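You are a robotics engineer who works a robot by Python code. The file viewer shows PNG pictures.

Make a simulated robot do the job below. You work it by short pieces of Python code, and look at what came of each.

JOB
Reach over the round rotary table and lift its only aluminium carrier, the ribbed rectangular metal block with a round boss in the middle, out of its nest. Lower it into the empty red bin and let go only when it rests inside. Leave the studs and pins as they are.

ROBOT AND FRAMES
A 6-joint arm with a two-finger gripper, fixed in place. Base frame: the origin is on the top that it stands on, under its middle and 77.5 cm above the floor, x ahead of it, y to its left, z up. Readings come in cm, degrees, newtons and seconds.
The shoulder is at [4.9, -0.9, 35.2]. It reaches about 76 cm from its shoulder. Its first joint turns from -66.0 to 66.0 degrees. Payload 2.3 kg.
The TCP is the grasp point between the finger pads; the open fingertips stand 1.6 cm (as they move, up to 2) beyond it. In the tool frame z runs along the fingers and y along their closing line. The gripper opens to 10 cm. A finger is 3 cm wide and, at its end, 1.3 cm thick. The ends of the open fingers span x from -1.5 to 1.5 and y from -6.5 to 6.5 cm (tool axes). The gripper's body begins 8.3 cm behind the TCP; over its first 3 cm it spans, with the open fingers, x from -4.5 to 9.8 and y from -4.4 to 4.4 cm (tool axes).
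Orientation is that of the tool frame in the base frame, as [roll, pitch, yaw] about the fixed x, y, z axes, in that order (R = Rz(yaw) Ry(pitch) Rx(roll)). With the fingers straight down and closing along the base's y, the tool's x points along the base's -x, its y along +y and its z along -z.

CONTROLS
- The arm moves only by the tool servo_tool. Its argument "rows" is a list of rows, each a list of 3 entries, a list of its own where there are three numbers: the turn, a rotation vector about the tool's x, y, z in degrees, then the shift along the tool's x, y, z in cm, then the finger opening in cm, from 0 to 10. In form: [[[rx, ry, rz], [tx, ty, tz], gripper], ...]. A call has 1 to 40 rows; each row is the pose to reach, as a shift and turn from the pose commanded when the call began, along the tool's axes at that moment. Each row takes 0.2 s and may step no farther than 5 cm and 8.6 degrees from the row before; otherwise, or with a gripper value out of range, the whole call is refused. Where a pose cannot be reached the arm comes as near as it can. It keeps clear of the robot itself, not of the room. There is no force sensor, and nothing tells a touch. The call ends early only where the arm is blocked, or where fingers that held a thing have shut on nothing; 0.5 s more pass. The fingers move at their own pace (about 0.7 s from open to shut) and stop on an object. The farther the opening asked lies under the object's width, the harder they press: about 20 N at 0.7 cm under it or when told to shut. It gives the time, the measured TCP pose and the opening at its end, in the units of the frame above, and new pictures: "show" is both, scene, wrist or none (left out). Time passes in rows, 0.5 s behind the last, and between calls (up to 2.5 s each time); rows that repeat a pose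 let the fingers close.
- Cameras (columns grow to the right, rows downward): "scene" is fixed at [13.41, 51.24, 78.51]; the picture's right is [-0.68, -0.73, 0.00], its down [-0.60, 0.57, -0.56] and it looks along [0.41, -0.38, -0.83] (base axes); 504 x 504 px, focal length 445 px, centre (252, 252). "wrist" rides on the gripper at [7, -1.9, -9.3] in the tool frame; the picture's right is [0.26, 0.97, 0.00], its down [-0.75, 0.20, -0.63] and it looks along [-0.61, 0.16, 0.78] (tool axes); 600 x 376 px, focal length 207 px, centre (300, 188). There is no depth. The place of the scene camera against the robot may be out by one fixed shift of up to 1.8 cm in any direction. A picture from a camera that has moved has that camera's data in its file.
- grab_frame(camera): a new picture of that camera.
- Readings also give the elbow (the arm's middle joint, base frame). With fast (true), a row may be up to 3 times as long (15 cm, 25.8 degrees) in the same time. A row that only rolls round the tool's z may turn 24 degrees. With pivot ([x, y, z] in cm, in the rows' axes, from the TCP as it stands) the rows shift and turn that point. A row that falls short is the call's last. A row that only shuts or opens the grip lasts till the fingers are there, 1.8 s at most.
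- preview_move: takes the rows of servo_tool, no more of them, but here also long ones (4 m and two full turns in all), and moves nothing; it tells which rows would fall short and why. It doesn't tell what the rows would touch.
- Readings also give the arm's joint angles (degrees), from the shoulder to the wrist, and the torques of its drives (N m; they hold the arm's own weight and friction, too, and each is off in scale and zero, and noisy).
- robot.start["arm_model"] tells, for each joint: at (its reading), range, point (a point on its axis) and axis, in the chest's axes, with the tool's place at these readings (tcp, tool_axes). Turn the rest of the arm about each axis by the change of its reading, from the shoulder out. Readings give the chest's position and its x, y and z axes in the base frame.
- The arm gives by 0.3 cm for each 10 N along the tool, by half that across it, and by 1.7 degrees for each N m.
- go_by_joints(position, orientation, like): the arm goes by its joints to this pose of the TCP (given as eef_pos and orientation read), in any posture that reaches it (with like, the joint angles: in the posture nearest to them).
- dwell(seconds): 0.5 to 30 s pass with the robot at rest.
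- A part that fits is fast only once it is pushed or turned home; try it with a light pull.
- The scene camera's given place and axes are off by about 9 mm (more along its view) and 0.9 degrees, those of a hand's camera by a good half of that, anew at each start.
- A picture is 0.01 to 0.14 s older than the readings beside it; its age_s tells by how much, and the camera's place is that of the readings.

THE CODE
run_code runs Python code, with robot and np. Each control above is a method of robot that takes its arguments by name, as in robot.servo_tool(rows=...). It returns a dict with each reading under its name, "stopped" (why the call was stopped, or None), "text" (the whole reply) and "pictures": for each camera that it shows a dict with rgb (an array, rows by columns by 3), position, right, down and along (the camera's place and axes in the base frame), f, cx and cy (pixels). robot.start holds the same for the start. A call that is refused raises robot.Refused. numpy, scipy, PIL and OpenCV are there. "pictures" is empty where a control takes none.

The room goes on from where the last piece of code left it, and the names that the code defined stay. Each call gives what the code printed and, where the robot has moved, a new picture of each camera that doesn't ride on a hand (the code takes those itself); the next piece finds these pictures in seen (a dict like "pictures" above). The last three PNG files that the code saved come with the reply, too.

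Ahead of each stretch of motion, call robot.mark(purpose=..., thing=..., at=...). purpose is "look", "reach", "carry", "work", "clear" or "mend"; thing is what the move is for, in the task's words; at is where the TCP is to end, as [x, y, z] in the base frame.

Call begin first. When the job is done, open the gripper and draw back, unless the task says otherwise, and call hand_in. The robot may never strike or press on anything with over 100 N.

Request:
begin()

```text
The code runs in /workdir/runs/start0.
time: 0.0
eef_pos: [42.18, -7.81, 28.43]
orientation: [180.0, 0.2, -180.0]
gripper_width: 9.99
joint angles: [10.6, 27.4, 0.0, 94.6, 0.0, 57.9, -10.6]
joint torques: [-0.31, -7.39, 0.12, -2.03, 0.02, -0.04, 0.11]
elbow: [20.6, -3.59, 60.23]
chest position: [-0.02, -0.03, 35.21]
chest axes: [[1.0, 0.0002, 0.0], [-0.0002, 1.0, 0.0], [0.0, 0.0, 1.0]]
at 0 s; pictures: scene
```

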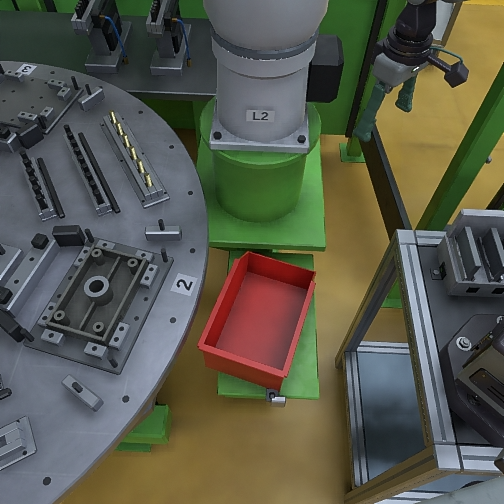

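```python
from PIL import Image
print(robot.start.keys())
print(robot.start['arm_model'])
s=robot.start['pictures']['scene']
print({k:v for k,v in s.items() if k!='rgb'})
Image.fromarray(s['rgb']).resize((1512,1512),Image.LANCZOS).save('s.png')
Image.fromarray(s['rgb']).crop((10,210,200,400)).resize((1330,1330),Image.BICUBIC).save('s2.png')
r=robot.grab_frame(camera='wrist')
w=r['pictures']['wrist']
print({k:v for k,v in w.items() if k!='rgb'})
Image.fromarray(w['rgb']).resize((1500,940),Image.LANCZOS).save('w.png')
```

```text
dict_keys(['stopped', 'text', 'time', 'eef_pos', 'orientation', 'gripper_width', 'joint angles', 'joint torques', 'elbow', 'chest position', 'chest axes', 'pictures', 'arm_model'])
{'at': [10.56, 27.38, 0.0, 94.63, 0.01, 57.94, -10.59], 'range': [[-64.0, 64.0], [-84.0, 118.0], [0.0, 0.0], [2.0, 147.0], [-164.0, 164.0], [-115.0, 115.0], [-172.0, 172.0]], 'point': [[0.0, 0.0, -11.2], [4.92, -0.92, 0.0], [8.94, -1.67, 7.91], [20.62, -3.84, 25.18], [28.46, -5.3, 23.27], [42.23, -7.87, 14.51], [42.24, -7.87, 8.21]], 'axis': [[0.0, 0.0, -1.0], [0.1833, 0.9831, 0.0], [0.0, 0.0, 0.0], [0.1833, 0.9831, 0.0], [0.8336, -0.1554, -0.53], [0.1833, 0.9831, 0.0001], [0.001, -0.0001, -1.0]], 'slides': [False, False, False, False, False, False, False], 'tcp': [42.25, -7.87, -6.79], 'tool_axes': [[-1.0, -0.0005, -0.001], [-0.0005, 1.0, -0.0001], [0.001, -0.0001, -1.0]]}
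{'position': array([13.41, 51.24, 78.51]), 'right': array([-0.6842, -0.7292,  0.    ]), 'down': array([-0.6044,  0.5671, -0.5596]), 'along': array([ 0.4081, -0.3829, -0.8288]), 'f': 445.3, 'cx': 252.0, 'cy': 252.0, 'age_s': 0.035}
{'position': array([35.29, -9.72, 37.67]), 'right': array([-2.574e-01,  9.663e-01,  6.000e-04]), 'down': array([0.75  , 0.1994, 0.6306]), 'along': array([ 0.6093,  0.1628, -0.7761]), 'f': 207.2, 'cx': 300.0, 'cy': 188.0, 'age_s': 0.032}
at 0 s; pictures: s.png, s2.png, w.png
```

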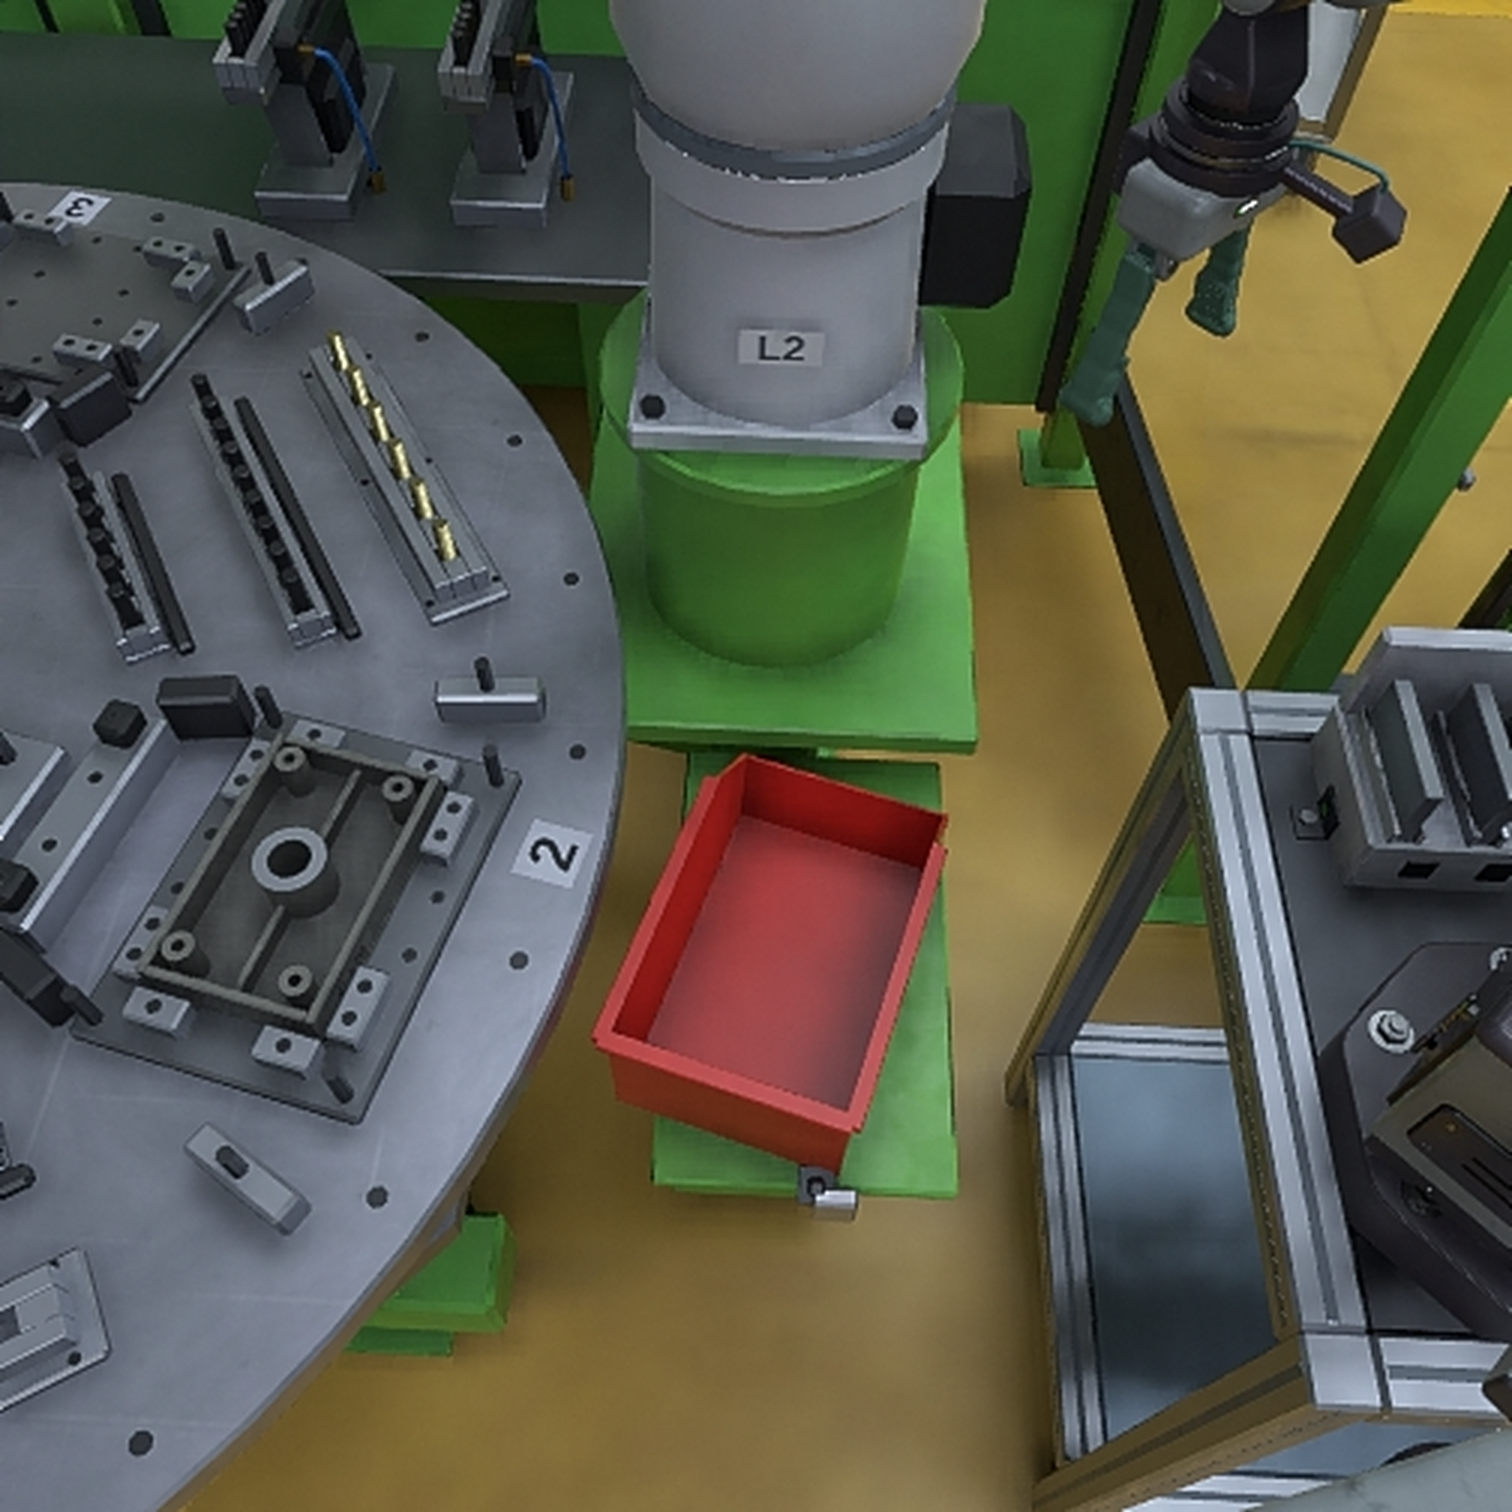

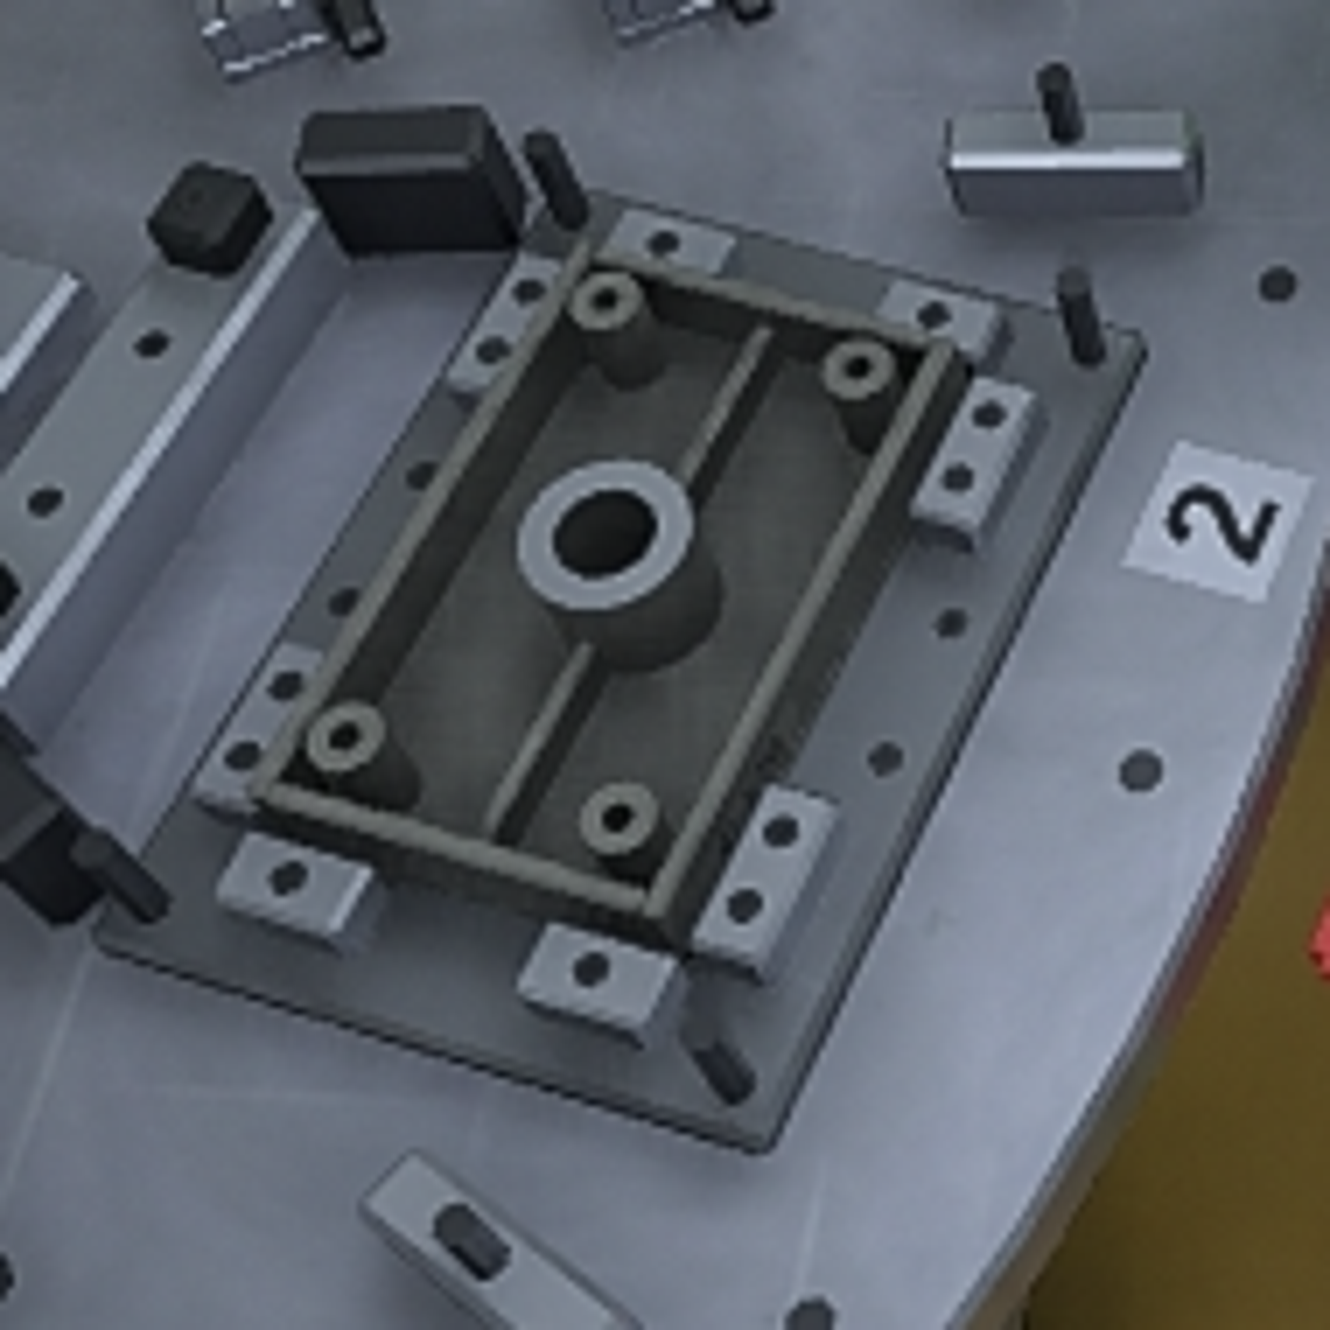

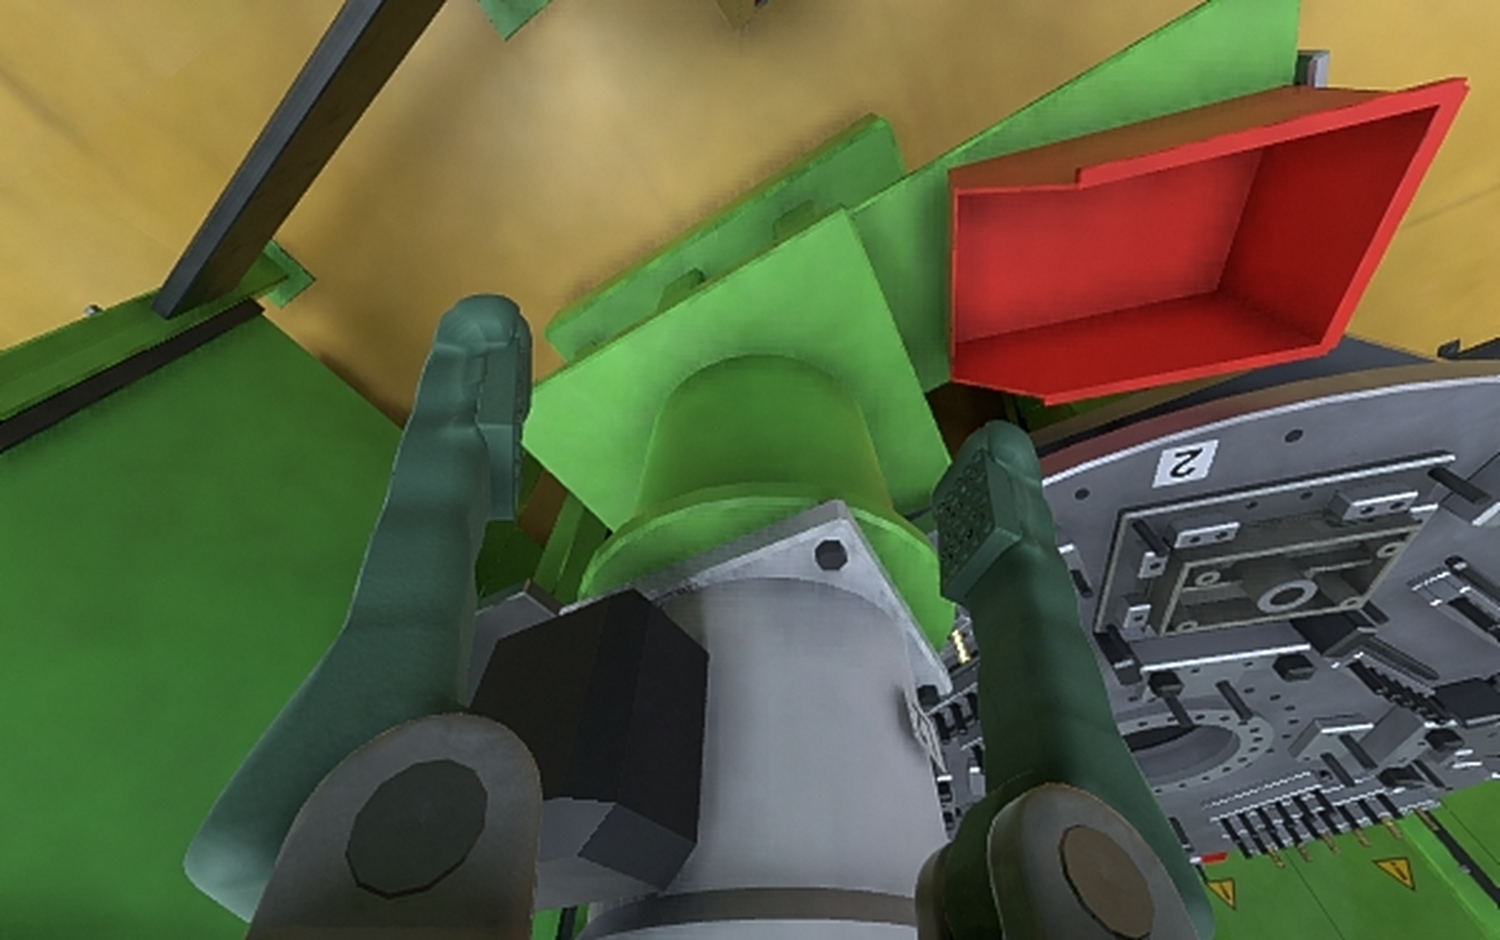

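```python
def crop(p,box,k,name):
    im=Image.fromarray(p['rgb']).crop(box); im=im.resize((im.width*k,im.height*k),Image.BICUBIC); im.save(name)
crop(w,(420,160,600,300),8,'a.png')
crop(w,(360,10,600,180),6,'b.png')
crop(s,(180,235,340,415),8,'c.png')
s0=s;w0=w
```

```text
at 0 s; pictures: a.png, b.png, c.png
```

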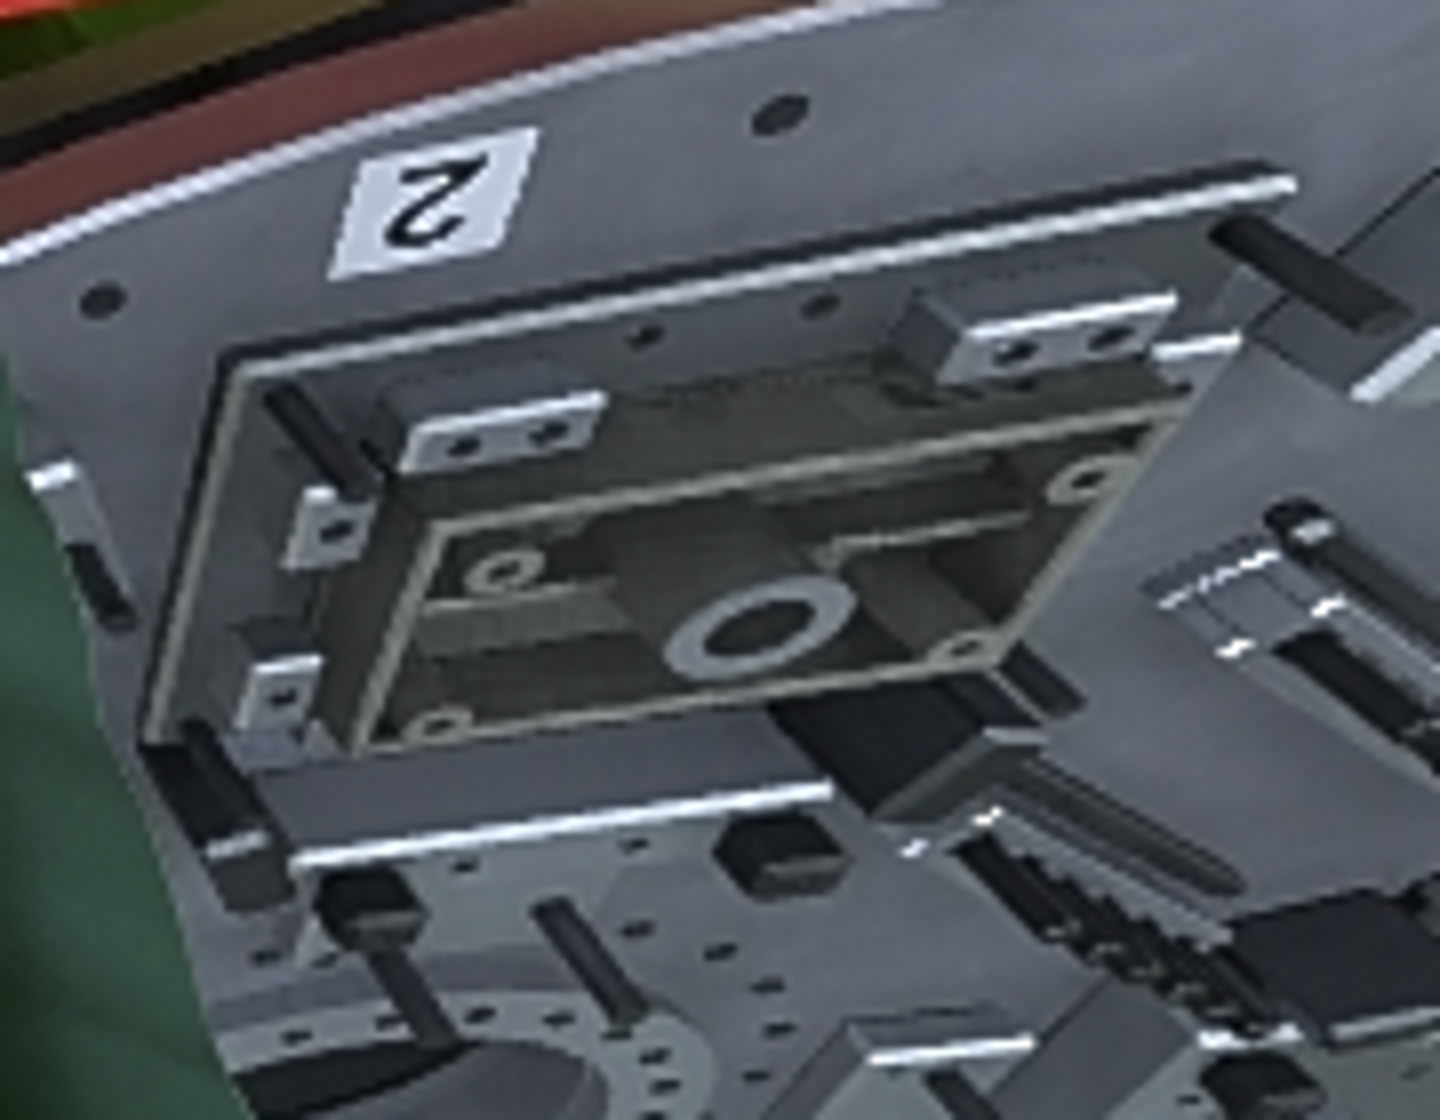

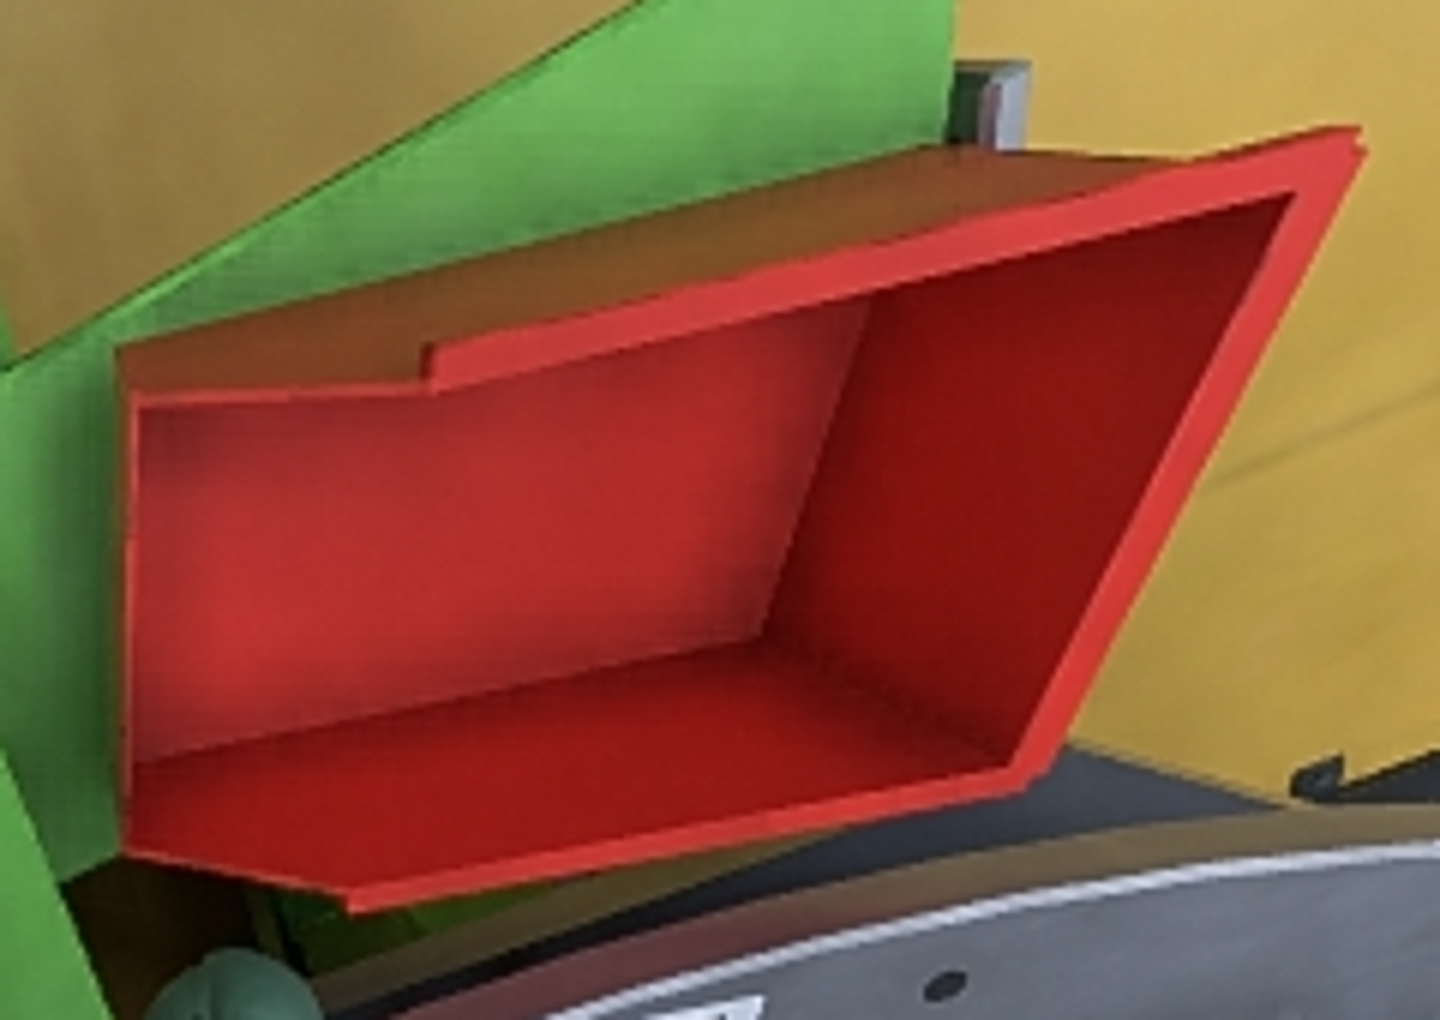

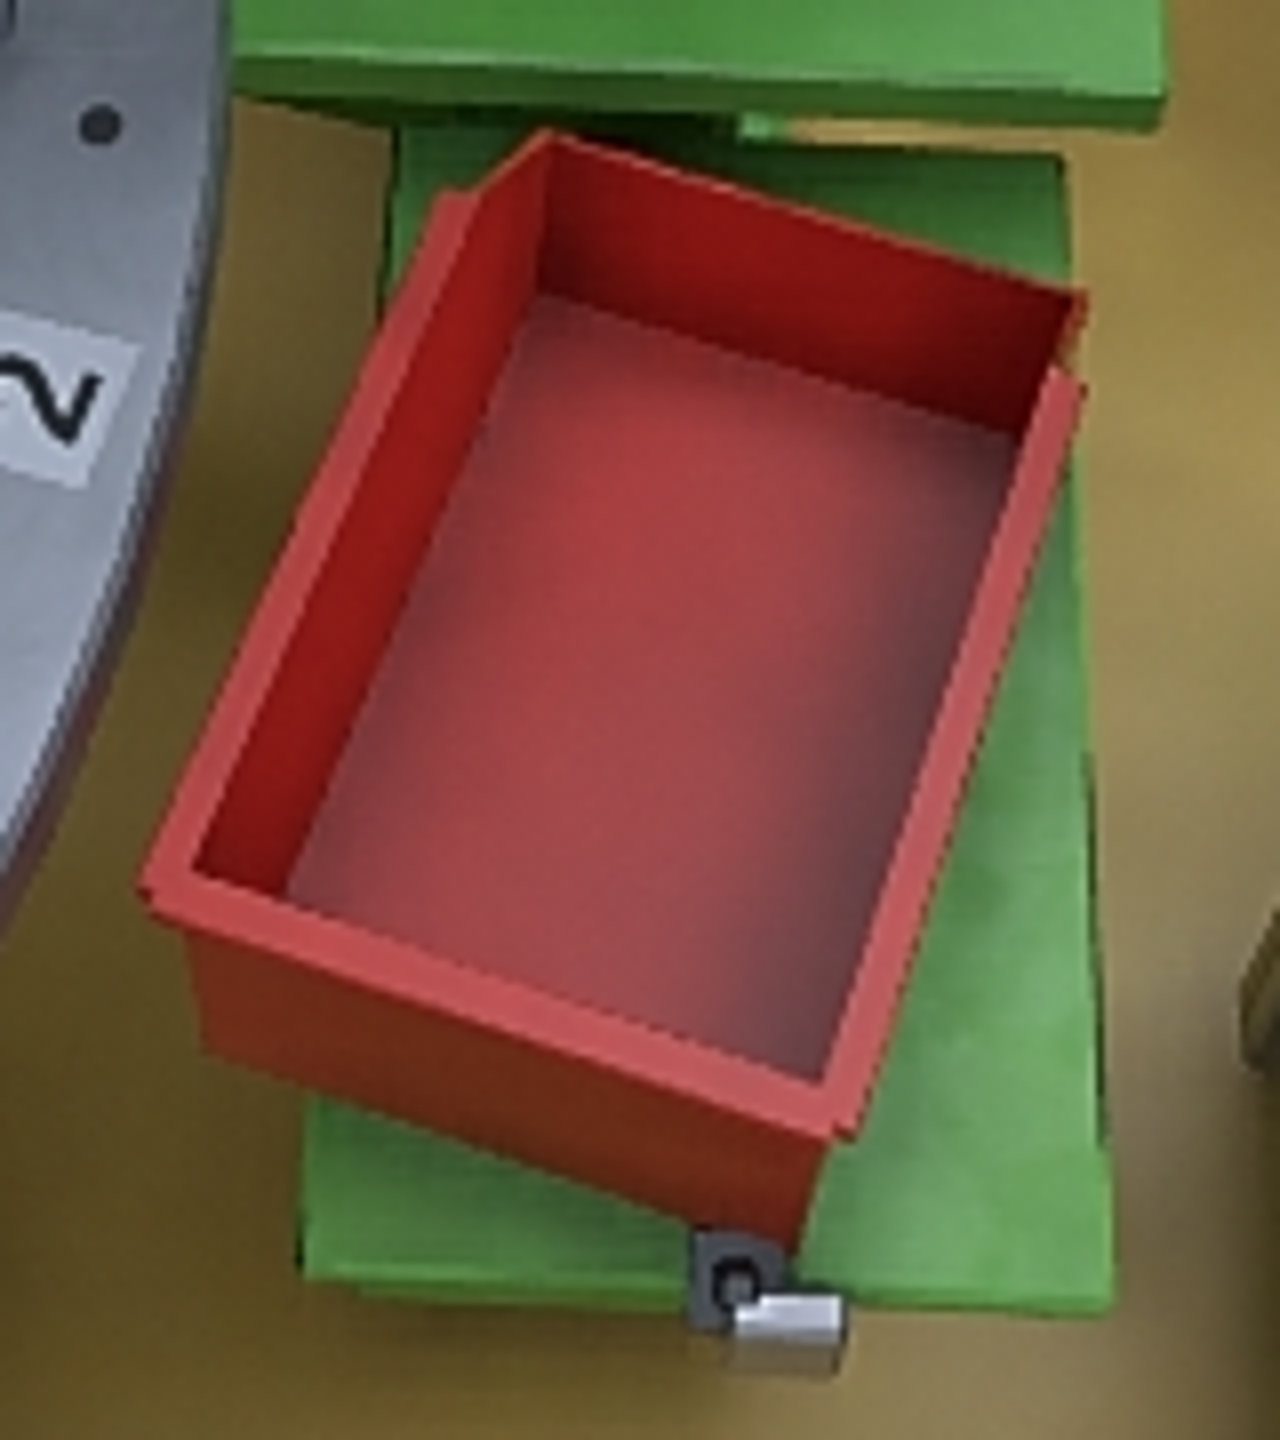

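```python
np.set_printoptions(precision=2,suppress=True)
def ray(p,uv):
    d=p['along']+p['right']*(uv[0]-p['cx'])/p['f']+p['down']*(uv[1]-p['cy'])/p['f']
    return np.array(p['position'],float),d/np.linalg.norm(d)
def tri(*obs):
    A=np.zeros((3,3));b=np.zeros(3);R=[]
    for p,uv in obs:
        o,d=ray(p,uv);M=np.eye(3)-np.outer(d,d);A+=M;b+=M@o;R.append((o,M))
    X=np.linalg.solve(A,b)
    return X,[round(float(np.linalg.norm(M@(X-o))),2) for o,M in R]
def proj(p,X):
    v=np.array(X)-p['position'];z=v@p['along']
    return np.array([p['cx']+p['f']*(v@p['right'])/z,p['cy']+p['f']*(v@p['down'])/z])
def onz(p,uv,z):
    o,d=ray(p,uv);return o+d*(z-o[2])/d[2]
S2=lambda x,y:(10+x/7,210+y/7)
A_=lambda x,y:(420+x/8,160+y/8)
B_=lambda x,y:(360+x/6,10+y/6)
C_=lambda x,y:(180+x/8,235+y/8)
M={
'boss':(S2(605,535),A_(760,628)),
'post_tr':(S2(858,368),A_(505,570)),
'post_tl':(S2(606,299),A_(441,724)),
'post_br':(S2(618,817),A_(1089,480)),
'post_bl':(S2(346,738),A_(964,648)),
'c_tr':(S2(950,342),A_(432,522)),
'c_br':(S2(660,918),A_(1190,398)),
'c_bl':(S2(250,797),A_(995,667)),
'c_tl':(S2(585,243),A_(352,755)),
'hole1':(S2(1277,284),A_(103,301)),
'hole2':(S2(1140,770),A_(780,115)),
'lab1':(S2(1180,440),A_(330,278)),
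'lab2':(S2(1314,478),A_(362,161)),
'lab3':(S2(1260,603),A_(539,127)),
'lab4':(S2(1122,565),A_(499,249)),
'ph1':(S2(950,622),A_(645,335)),
'ph2':(S2(885,759),A_(820,305)),
'bl1':(S2(988,414),A_(463,446)),
'bl2':(S2(958,478),A_(547,433)),
'bl3':(S2(780,831),A_(1015,352)),
'bl4':(S2(744,906),A_(1110,337)),
'bin_in_bl':(C_(192,873),B_(1010,765)),
'bin_in_br':(C_(822,1083),B_(1295,192)),
'bin_front_l':(C_(550,133),B_(128,850)),
'bin_front_r':(C_(1083,298),B_(135,400)),
'bin_lip_l':(C_(475,197),B_(350,893)),
'bin_lip_r':(C_(1053,368),B_(437,388)),
'bolt':((905/3,416/3),(831/2.5,555/2.5)),
'greencorner':((975/3,742/3),(845/2.5,210/2.5)),
}
for k,(a,b) in M.items(): print(k,*tri((s0,a),(w0,b)))
print(proj(s0,[42.18,-7.81+5.6,28.43-1.6])*3,proj(s0,[42.18,-7.81-5.6,28.43-1.6])*3)
print(proj(w0,[42.18,-7.81+5.6,28.43-1.6])*2.5,proj(w0,[42.18,-7.81-5.6,28.43-1.6])*2.5)
```

```text
boss [59.49 44.73 10.2 ] [0.78, 0.78]
post_tr [59.77 37.14  9.56] [0.75, 0.75]
post_tl [66.01 40.83  9.66] [0.8, 0.8]
post_br [53.05 48.57  9.59] [0.78, 0.78]
post_bl [59.3  52.28  9.59] [0.81, 0.81]
c_tr [59.2  34.76  8.92] [0.77, 0.77]
c_br [50.5  49.2   8.98] [0.79, 0.79]
c_bl [59.94 54.76  9.17] [0.68, 0.68]
c_tl [68.41 40.18  9.21] [0.73, 0.73]
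hole1 [57.37 25.73  4.62] [0.73, 0.73]
hole2 [47.83 37.79  4.7 ] [0.8, 0.8]
lab1 [55.07 30.96  4.7 ] [0.75, 0.75]
lab2 [51.64 28.98  4.62] [0.75, 0.75]
lab3 [49.64 32.46  4.59] [0.75, 0.75]
lab4 [53.06 34.5   4.7 ] [0.72, 0.72]
ph1 [54.01 39.1   5.88] [0.82, 0.82]
ph2 [51.96 42.58  5.88] [0.8, 0.8]
bl1 [57.43 35.05  7.71] [0.78, 0.78]
bl2 [56.41 36.78  7.7 ] [0.74, 0.74]
bl3 [51.07 45.79  7.73] [0.83, 0.83]
bl4 [50.03 47.52  7.75] [0.81, 0.81]
bin_in_bl [41.53 36.03  1.95] [0.76, 0.76]
bin_in_br [28.34 28.92  1.96] [0.77, 0.77]
bin_front_l [53.49 13.97 -3.35] [0.71, 0.71]
bin_front_r [39.87  6.83 -3.61] [0.76, 0.76]
bin_lip_l [50.83 19.05  1.78] [0.68, 0.68]
bin_lip_r [37.11 11.93  2.08] [0.77, 0.77]
bolt [54.35 -0.43 19.82] [0.49, 0.49]
greencorner [43.21 -0.22 -4.68] [0.73, 0.73]
[1099.44  421.67] [1218.4   332.78]
[955.08 463.61] [519.44 366.32]
at 0 s; pictures: none, as the robot has not moved
```

```python
from scipy.spatial.transform import Rotation as Ro
from scipy.optimize import least_squares
for z in (-6,-7,-8,-9,-10,-11):
    print(z,onz(s0,C_(541,290),z),onz(w0,B_(760,637),z),onz(s0,C_(203,1050),z),onz(s0,C_(798,1255),z),onz(w0,B_(118,348),z),onz(w0,B_(935,145),z))
print('front_l',onz(s0,C_(550,133),-3.4),'in_bl w',onz(w0,B_(1010,765),1.95),'s',onz(s0,C_(192,873),1.95),onz(s0,C_(822,1083),1.95),'w',onz(w0,B_(135,400),-3.4),onz(w0,B_(1295,192),1.95))
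print(tri((s0,C_(798,1255)),(w0,B_(935,145))))
print('bolt2',onz(s0,(652/3,406/3),19.8))
am=robot.start['arm_model']
ch=np.array(robot.start['chest position'])
def fk(q,allp=False):
    R=np.eye(3);t=np.zeros(3);P=[]
    for i in range(7):
        a=np.array(am['axis'][i]);p=np.array(am['point'][i])
        P.append(R@p+t+ch)
        if i==2: continue
        Ri=Ro.from_rotvec(a/np.linalg.norm(a)*np.radians(q[i]-am['at'][i])).as_matrix()
        t=t+R@(p-Ri@p);R=R@Ri
    X=R@np.array(am['tcp'])+t+ch;Rt=R@np.array(am['tool_axes']).T
    return (X,Rt,P) if allp else (X,Rt)
idx=[0,1,3,4,5,6]
lo=np.array(am['range'])[idx,0];hi=np.array(am['range'])[idx,1]
def ik(X,R,q0):
    def f(x):
        q=np.zeros(7);q[idx]=x;Y,S=fk(q)
        return np.r_[Y-X,20*Ro.from_matrix(S@R.T).as_rotvec()]
    r=least_squares(f,np.clip(np.array(q0,float)[idx],lo+.01,hi-.01),bounds=(lo,hi))
    q=np.zeros(7);q[idx]=r.x
    return q,np.linalg.norm(r.fun)
def ori(az,t,roll=0):
    return (Ro.from_euler('z',az,degrees=True)*Ro.from_euler('y',180-t,degrees=True)*Ro.from_euler('z',roll,degrees=True)).as_matrix()
print(ori(0,0),ori(0,30))
for t in (40,45,50,53,56,60):
    print(t,*ik(np.array([59.5,44.7,10]),ori(37,t),[-37,90,0,40,0,20,0]))
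```

```text
-6 [51.92 16.44 -6.  ] [40.45 32.63 -6.  ] [41.63 37.24 -6.  ] [28.18 30.19 -6.  ] [38.2   6.31 -6.  ] [27.72 26.14 -6.  ]
-7 [52.38 16.03 -7.  ] [40.56 33.6  -7.  ] [41.96 37.08 -7.  ] [28.36 29.94 -7.  ] [38.26  6.68 -7.  ] [27.54 26.96 -7.  ]
-8 [52.83 15.62 -8.  ] [40.68 34.57 -8.  ] [42.3  36.91 -8.  ] [28.53 29.69 -8.  ] [38.33  7.04 -8.  ] [27.37 27.79 -8.  ]
-9 [53.29 15.21 -9.  ] [40.8  35.54 -9.  ] [42.63 36.75 -9.  ] [28.71 29.44 -9.  ] [38.4   7.41 -9.  ] [27.2  28.61 -9.  ]
-10 [ 53.74  14.8  -10.  ] [ 40.92  36.51 -10.  ] [ 42.96  36.58 -10.  ] [ 28.88  29.2  -10.  ] [ 38.46   7.78 -10.  ] [ 27.02  29.43 -10.  ]
-11 [ 54.2   14.38 -11.  ] [ 41.04  37.48 -11.  ] [ 43.3   36.41 -11.  ] [ 29.06  28.95 -11.  ] [ 38.53   8.15 -11.  ] [ 26.85  30.25 -11.  ]
front_l [54.31 13.86 -3.4 ] in_bl w [40.78 35.61  1.95] s [42.33 36.09  1.95] [29.09 29.12  1.95] w [39.12  6.51 -3.4 ] [27.62 28.61  1.95]
(array([27.94, 29.14, -9.26]), [0.84, 0.84])
bolt2 [66.74 10.39 19.8 ]
[[-1.  0.  0.]
 [ 0.  1.  0.]
 [-0.  0. -1.]] [[-0.87  0.    0.5 ]
 [ 0.    1.    0.  ]
 [-0.5   0.   -0.87]]
40 [-36.91  94.9    0.    11.12   0.11  31.14  -0.16] 1.8357649788055463
45 [-36.9   95.99   0.    11.12   0.15  26.57  -0.2 ] 0.9262526883301729
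50 [-36.9   97.27   0.    11.12   0.21  21.48  -0.26] 0.10286818552338423
53 [-36.9   92.24   0.    24.57   0.46  10.2   -0.51] 3.419282631161117e-14
56 [-36.9   90.59   0.    30.69   1.78   2.73  -1.83] 2.18000902388064e-13
60 [-36.9   89.96   0.    35.51  -0.94  -5.47   0.88] 7.606349829721609e-12
at 0 s; pictures: none, as the robot has not moved
```

```python
for az in (38,39,40,42):
  for t in (51,53,55):
    print(az,t,*ik(np.array([59.5,44.7,10]),ori(az,t,180),[-37,90,0,30,0,15,165]))
print()
for az in (39,41):
  for X,t in (([59.5,44.7,14],53),([59.5,44.7,18],53),([56,42,16],50),([52,38,20],40),([46,30,18],30)):
    print(az,X,t,*ik(np.array(X),ori(az,t,180),[-37,80,0,30,0,15,165]))
print()
for az in (32,34,36,38):
  for z,t in ((12,20),(0,20),(-5,20),(-5,12)):
    print(az,z,t,*ik(np.array([41.5,21,z]),ori(az,t,180),[-27,70,0,80,0,15,165]))
crop(s0,(340,0,480,150),9,'a.png')
crop(w0,(140,100,440,300),5,'b.png')
```

```text
38 51 [-36.36  93.45   0.    20.48   7.11  15.   172.  ] 0.2369899314995951
38 53 [-36.56  92.12   0.    24.87   7.23  10.07 172.  ] 0.04232395892857217
38 55 [-36.59  90.99   0.    28.99  12.91   5.16 166.34] 1.6685184941856652e-10
39 51 [-36.33  95.46   0.    15.84   6.78  17.86 171.87] 1.0127006156075373e-08
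39 53 [-36.31  92.32   0.    24.39  11.83  10.54 166.75] 5.158656739251528e-12
39 55 [-36.29  91.05   0.    28.85  23.43   5.6  155.12] 9.681036186125883e-12
40 51 [-36.04  95.88   0.    14.9    9.71  18.54 168.3 ] 3.390480502791823e-14
40 53 [-36.01  92.46   0.    24.07  16.92  11.   160.98] 3.0870619141494113e-12
40 55 [-35.98  91.16   0.    28.6   31.85   6.25 146.  ] 5.023164205448316e-14
42 51 [-35.48  97.58   0.    11.12  14.22  21.06 162.59] 0.01997266772609467
42 53 [-35.42  92.92   0.    23.03  25.23  12.39 151.32] 2.5251223506691303e-12
42 55 [-35.37  91.5    0.    27.82  42.88   7.99 133.59] 1.5191289849595862e-11

39 [59.5, 44.7, 14] 53 [-36.31  83.47   0.    34.74  13.75   9.08 164.8 ] 2.362730965157496e-10
39 [59.5, 44.7, 18] 53 [-36.31  77.11   0.    39.35  11.55  10.8  167.03] 1.2241704836726095e-09
39 [56, 42, 16] 50 [-36.23  68.7    0.    62.06 108.92   2.25  69.29] 4.53556759443893e-14
39 [52, 38, 20] 40 [-35.4   54.6    0.    76.43  14.42   9.32 163.01] 4.901646155578315e-13
39 [46, 30, 18] 30 [-31.71  44.89   0.    98.59  28.48   7.65 145.42] 1.9379875309825033e-11
41 [59.5, 44.7, 14] 53 [-35.72  83.66   0.    34.31  24.87  10.07 152.29] 1.0461161305364689e-13
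41 [59.5, 44.7, 18] 53 [-35.72  77.26   0.    38.98  21.35  11.66 155.87] 9.218571819339657e-13
41 [56, 42, 16] 50 [-35.63  68.78   0.    61.86  97.17   4.15  79.35] 1.8203666418081292e-11
41 [52, 38, 20] 40 [-34.87  54.67   0.    76.27  23.24  10.03 152.38] 3.1454319561550015e-13
41 [46, 30, 18] 30 [-31.24  44.96   0.    98.42  34.97   8.51 136.86] 9.718151061703829e-11

32 12 20 [-25.9   46.34   0.   113.04  70.65   2.21 103.64] 4.993373687852882e-13
32 0 20 [-27.22  68.27   0.   104.06   3.12 -12.06 172.  ] 0.8186182530445176
32 -5 20 [-27.25  77.67   0.    97.09   3.05 -14.48 172.  ] 0.8616605298794385
32 -5 12 [-26.32  77.56   0.    90.55  92.32   1.18  82.12] 6.6850122392572096e-12
34 12 20 [-25.54  46.37   0.   112.95  72.91   3.02  99.16] 3.04478166563484e-14
34 0 20 [-27.02  68.28   0.   104.17   0.94 -12.22 172.  ] 0.9205594363480891
34 -5 20 [-27.    77.68   0.    97.22   0.8  -14.68 172.  ] 0.9326907973107582
34 -5 12 [-26.11  77.57   0.    90.5   88.3    1.64  83.98] 2.8811282930920437e-14
36 12 20 [-25.17  46.41   0.   112.83  73.46   3.85  96.39] 1.4882960452954067e-14
36 0 20 [-26.81  68.29   0.   104.29  -1.26 -12.44 172.  ] 1.0211175388428924
36 -5 20 [-26.74  77.68   0.    97.36  -1.46 -14.9  172.  ] 1.0019849228933893
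36 -5 12 [-25.9   77.58   0.    90.43  85.19   2.1   84.93] 3.761997152879099e-14
38 12 20 [-24.81  46.45   0.   112.68  73.21   4.68  94.42] 6.078315548713555e-13
38 0 20 [-26.59  68.3    0.   104.44  -3.46 -12.71 172.  ] 1.1198058896477303
38 -5 20 [-26.46  77.69   0.    97.5   -3.73 -15.16 172.  ] 1.0694680260433491
38 -5 12 [-25.69  77.6    0.    90.34  82.51   2.56  85.46] 1.1206155795122163e-11
at 0 s; pictures: a.png, b.png
```

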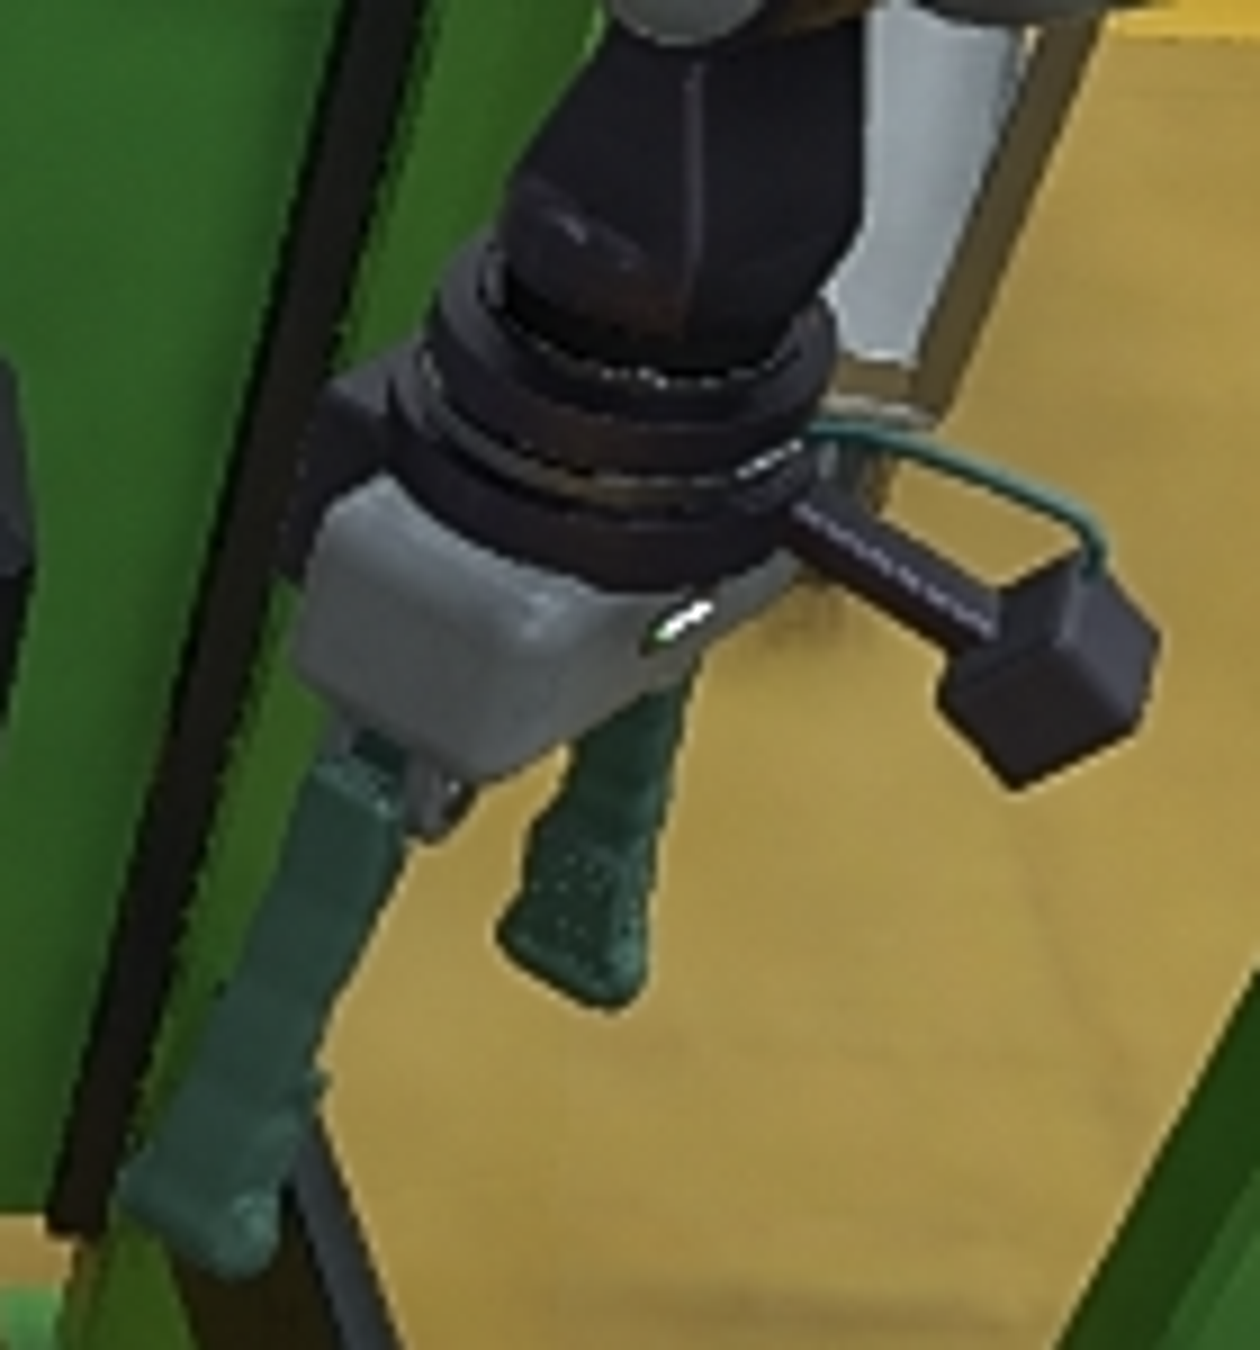

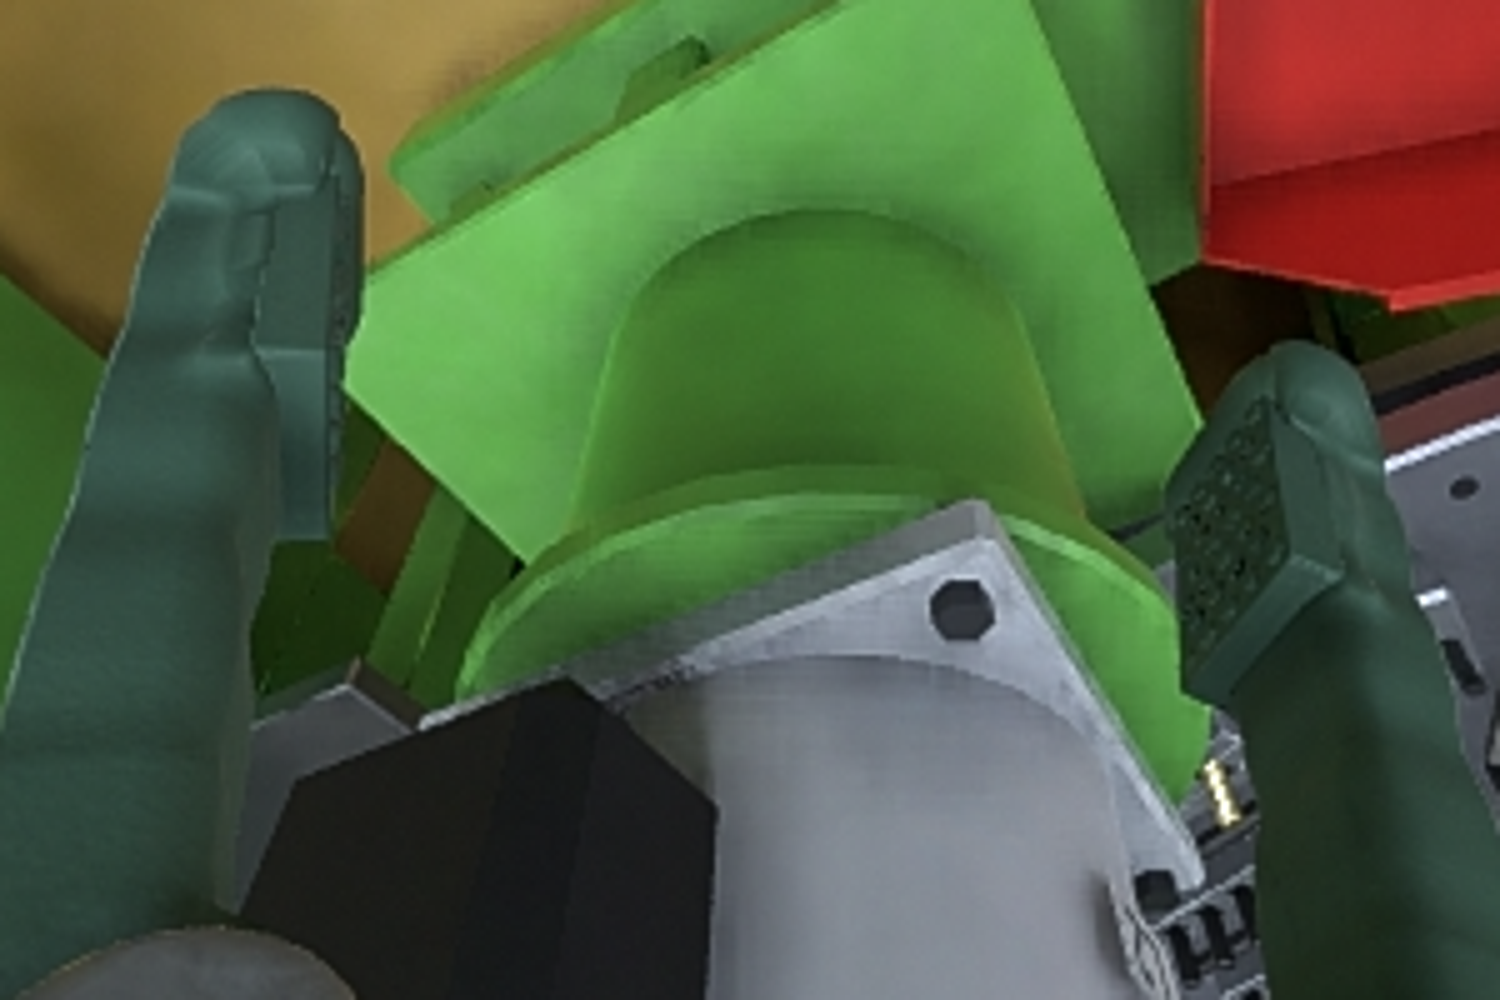

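```python
from scipy.interpolate import PchipInterpolator
cmdX=np.array([42.22,-7.85,28.43]);cmdR=ori(0,0,0)
def mkrows(poses):
    return [[np.degrees(Ro.from_matrix(cmdR.T@R).as_rotvec()).round(3).tolist(),(cmdR.T@(np.array(X)-cmdX)).round(3).tolist(),float(round(g,2))] for X,R,g in poses]
def steps(poses):
    P=[(cmdX,cmdR,0)]+list(poses)
    return max(np.linalg.norm(np.array(a[0])-b[0]) for a,b in zip(P,P[1:])),max(np.degrees(Ro.from_matrix(a[1].T@b[1]).magnitude()) for a,b in zip(P,P[1:]))
def rz(a): return Ro.from_euler('z',a,degrees=True).as_matrix()
def ry(a): return Ro.from_euler('y',a,degrees=True).as_matrix()
def held(azc,phi,trel,delta=9): return rz(azc)@ry(phi)@ori(delta,trel,180)
def appr(u):
    X=cmd0+(np.array([53,39,19.5])-cmd0)*u
    return X,ori(40*u,40*u,180*u),10-3*u
cmd0=cmdX.copy()
path=[appr(u) for u in np.linspace(0,1,9)[1:]]
path+=[([57,42.6,15],ori(40,48,180),7),([59.5,44.7,10],ori(40,52.5,180),7),([59.5,44.7,14],ori(40,52.5,180),7)]
for u in np.linspace(0,1,7)[1:]:
    path.append((np.array([59.5,44.7,16])*(1-u)+u*np.array([42.5,22,13]),held(31-3*u,30*u,52.5),7))
for z in (9,5,1,-3): path.append(([42.5,22,z],held(28,30,52.5),7))
for u in np.linspace(0,1,7)[1:]:
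    path.append((np.array([42.5,22,-3])*(1-u)+u*np.array([41.3,21.4,-5]),held(28,30*(1-u),52.5*(1-u)+14*u),7))
for z in (-2,2,6,10): path.append(([41.3,21.4,z],held(28,0,14),7))
q=robot.start['joint angles']
for X,R,g in path:
    q,e=ik(np.array(X),R,q);print(np.array(X),q,round(e,2))
r=robot.preview_move(rows=mkrows(path));print(r['text'])
```

```text
[43.57 -1.99 27.31] [ 2.92 26.46  0.   99.36  0.91 49.23 14.01] 0.0
[44.91  3.86 26.2 ] [ -4.49  27.21   0.   101.79   1.46  41.07  38.48] 0.0
[46.26  9.72 25.08] [-11.47  29.44   0.   102.06   1.65  33.55  62.72] 0.0
[47.61 15.58 23.96] [-17.81  32.96   0.   100.26   1.66  26.81  86.47] 0.0
[48.96 21.43 22.85] [-23.38  37.59   0.    96.42   1.91  21.01 109.25] 0.0
[50.3  27.29 21.73] [-28.14  43.22   0.    90.47   3.3   16.36 130.23] 0.0
[51.65 33.14 20.62] [-32.12  49.86   0.    82.12   7.26  13.17 148.08] 0.0
[53.  39.  19.5] [-35.4   57.75   0.    70.64  14.28  12.07 162.5 ] 0.0
[57.  42.6 15. ] [-35.86  73.07   0.    52.81  26.42   6.93 150.97] 0.0
[59.5 44.7 10. ] [-36.02  92.96   0.    22.56  14.8   12.45 163.12] 0.0
[59.5 44.7 14. ] [-36.02  83.79   0.    33.62  17.37  10.63 160.49] 0.0
[56.67 40.92 15.5 ] [-34.58  69.57   0.    59.47  49.43   5.44 127.98] 0.0
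[53.83 37.13 15.  ] [-32.93  62.56   0.    74.24  81.03   5.23  95.68] 0.0
[51.   33.35 14.5 ] [-31.03  57.12   0.    85.8   91.98   6.21  83.73] 0.0
[48.17 29.57 14.  ] [-28.84  52.68   0.    95.47  92.21   7.22  82.13] 0.0
[45.33 25.78 13.5 ] [-26.34  49.02   0.   103.8   87.99   8.12  84.58] 0.0
[42.5 22.  13. ] [-23.47  46.06   0.   111.09  81.77   8.91  88.59] 0.0
[42.5 22.   9. ] [-23.47  53.05   0.   109.62 115.43   9.77  54.5 ] 0.0
[42.5 22.   5. ] [-23.47  60.27   0.   106.88 134.34  12.38  35.24] 0.0
[42.5 22.   1. ] [-23.47  67.63   0.   102.9  143.49  14.93  25.83] 0.0
[42.5 22.  -3. ] [-23.47  75.08   0.    97.66 147.89  16.76  21.26] 0.0
[42.3  21.9  -3.33] [-23.85  75.4    0.    96.84 147.21  14.74  21.74] 0.0
[42.1  21.8  -3.67] [-24.27  75.75   0.    95.99 146.62  12.71  22.25] 0.0
[41.9 21.7 -4. ] [-24.73  76.13   0.    95.11 146.07  10.65  22.8 ] 0.0
[41.7  21.6  -4.33] [-25.2   76.55   0.    94.19 145.49   8.57  23.48] 0.0
[41.5  21.5  -4.67] [-25.7   77.     0.    93.23 144.72   6.46  24.45] 0.0
[41.3 21.4 -5. ] [-26.22  77.49   0.    92.23 143.24   4.34  26.21] 0.0
[41.3 21.4 -2. ] [-26.22  71.94   0.    96.52 130.42   3.41  39.07] 0.0
[41.3 21.4  2. ] [-26.22  64.66   0.   101.09  79.32   2.64  90.22] 0.0
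[41.3 21.4  6. ] [-26.22  57.54   0.   104.41  31.18   5.01 138.46] 0.0
[41.3 21.4 10. ] [-26.22  50.64   0.   106.48  15.94   9.48 153.81] 0.0
every row is in reach
at 0 s; pictures: scene
```

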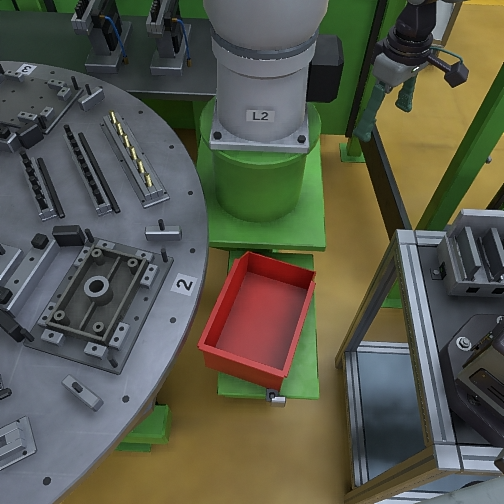

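```python
log=[]
def go(poses,show='both'):
    global cmdX,cmdR
    print('steps',steps(poses))
    r=robot.servo_tool(rows=mkrows(poses),show=show)
    if r['stopped'] is None: cmdX,cmdR=np.array(poses[-1][0],float),poses[-1][1]
    print(r['text']);print('cmd',cmdX,Ro.from_matrix(cmdR).as_euler('xyz',degrees=True))
    log.append(r);return r
def ease(n):
    v=np.ones(n)
    if n>=4: v[0]=v[-1]=.4;v[1]=v[-2]=.85
    return np.cumsum(v)/v.sum()
robot.mark(purpose='reach',thing='aluminium carrier',at=[59.5,44.7,10])
r=go([appr(.6*u) for u in ease(12)])
w1=r['pictures']['wrist'];s1=r['pictures']['scene']
crop(w1,(0,0,600,376),3,'a.png')
```

```text
steps (np.float64(2.7940904401531306), np.float64(8.487689541037374))
time: 2.8
eef_pos: [48.81, 20.18, 22.97]
orientation: [157.2, -7.4, 97.3]
gripper_width: 8.28
joint angles: [-22.2, 36.7, 0.0, 97.1, 2.3, 22.3, 104.4]
joint torques: [0.25, -8.11, 0.37, -1.97, 0.11, -0.58, 0.1]
elbow: [23.17, 9.44, 57.44]
joints allow a turn about the tool's z of: [70.0, -270.0]
chest position: [-0.02, -0.03, 35.21]
chest axes: [[1.0, 0.0, 0.0], [0.0, 1.0, 0.0], [0.0, 0.0, 1.0]]
cmd [48.69 20.26 23.07] [157.05  -7.22  97.47]
at 3 s; pictures: scene, a.png
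```

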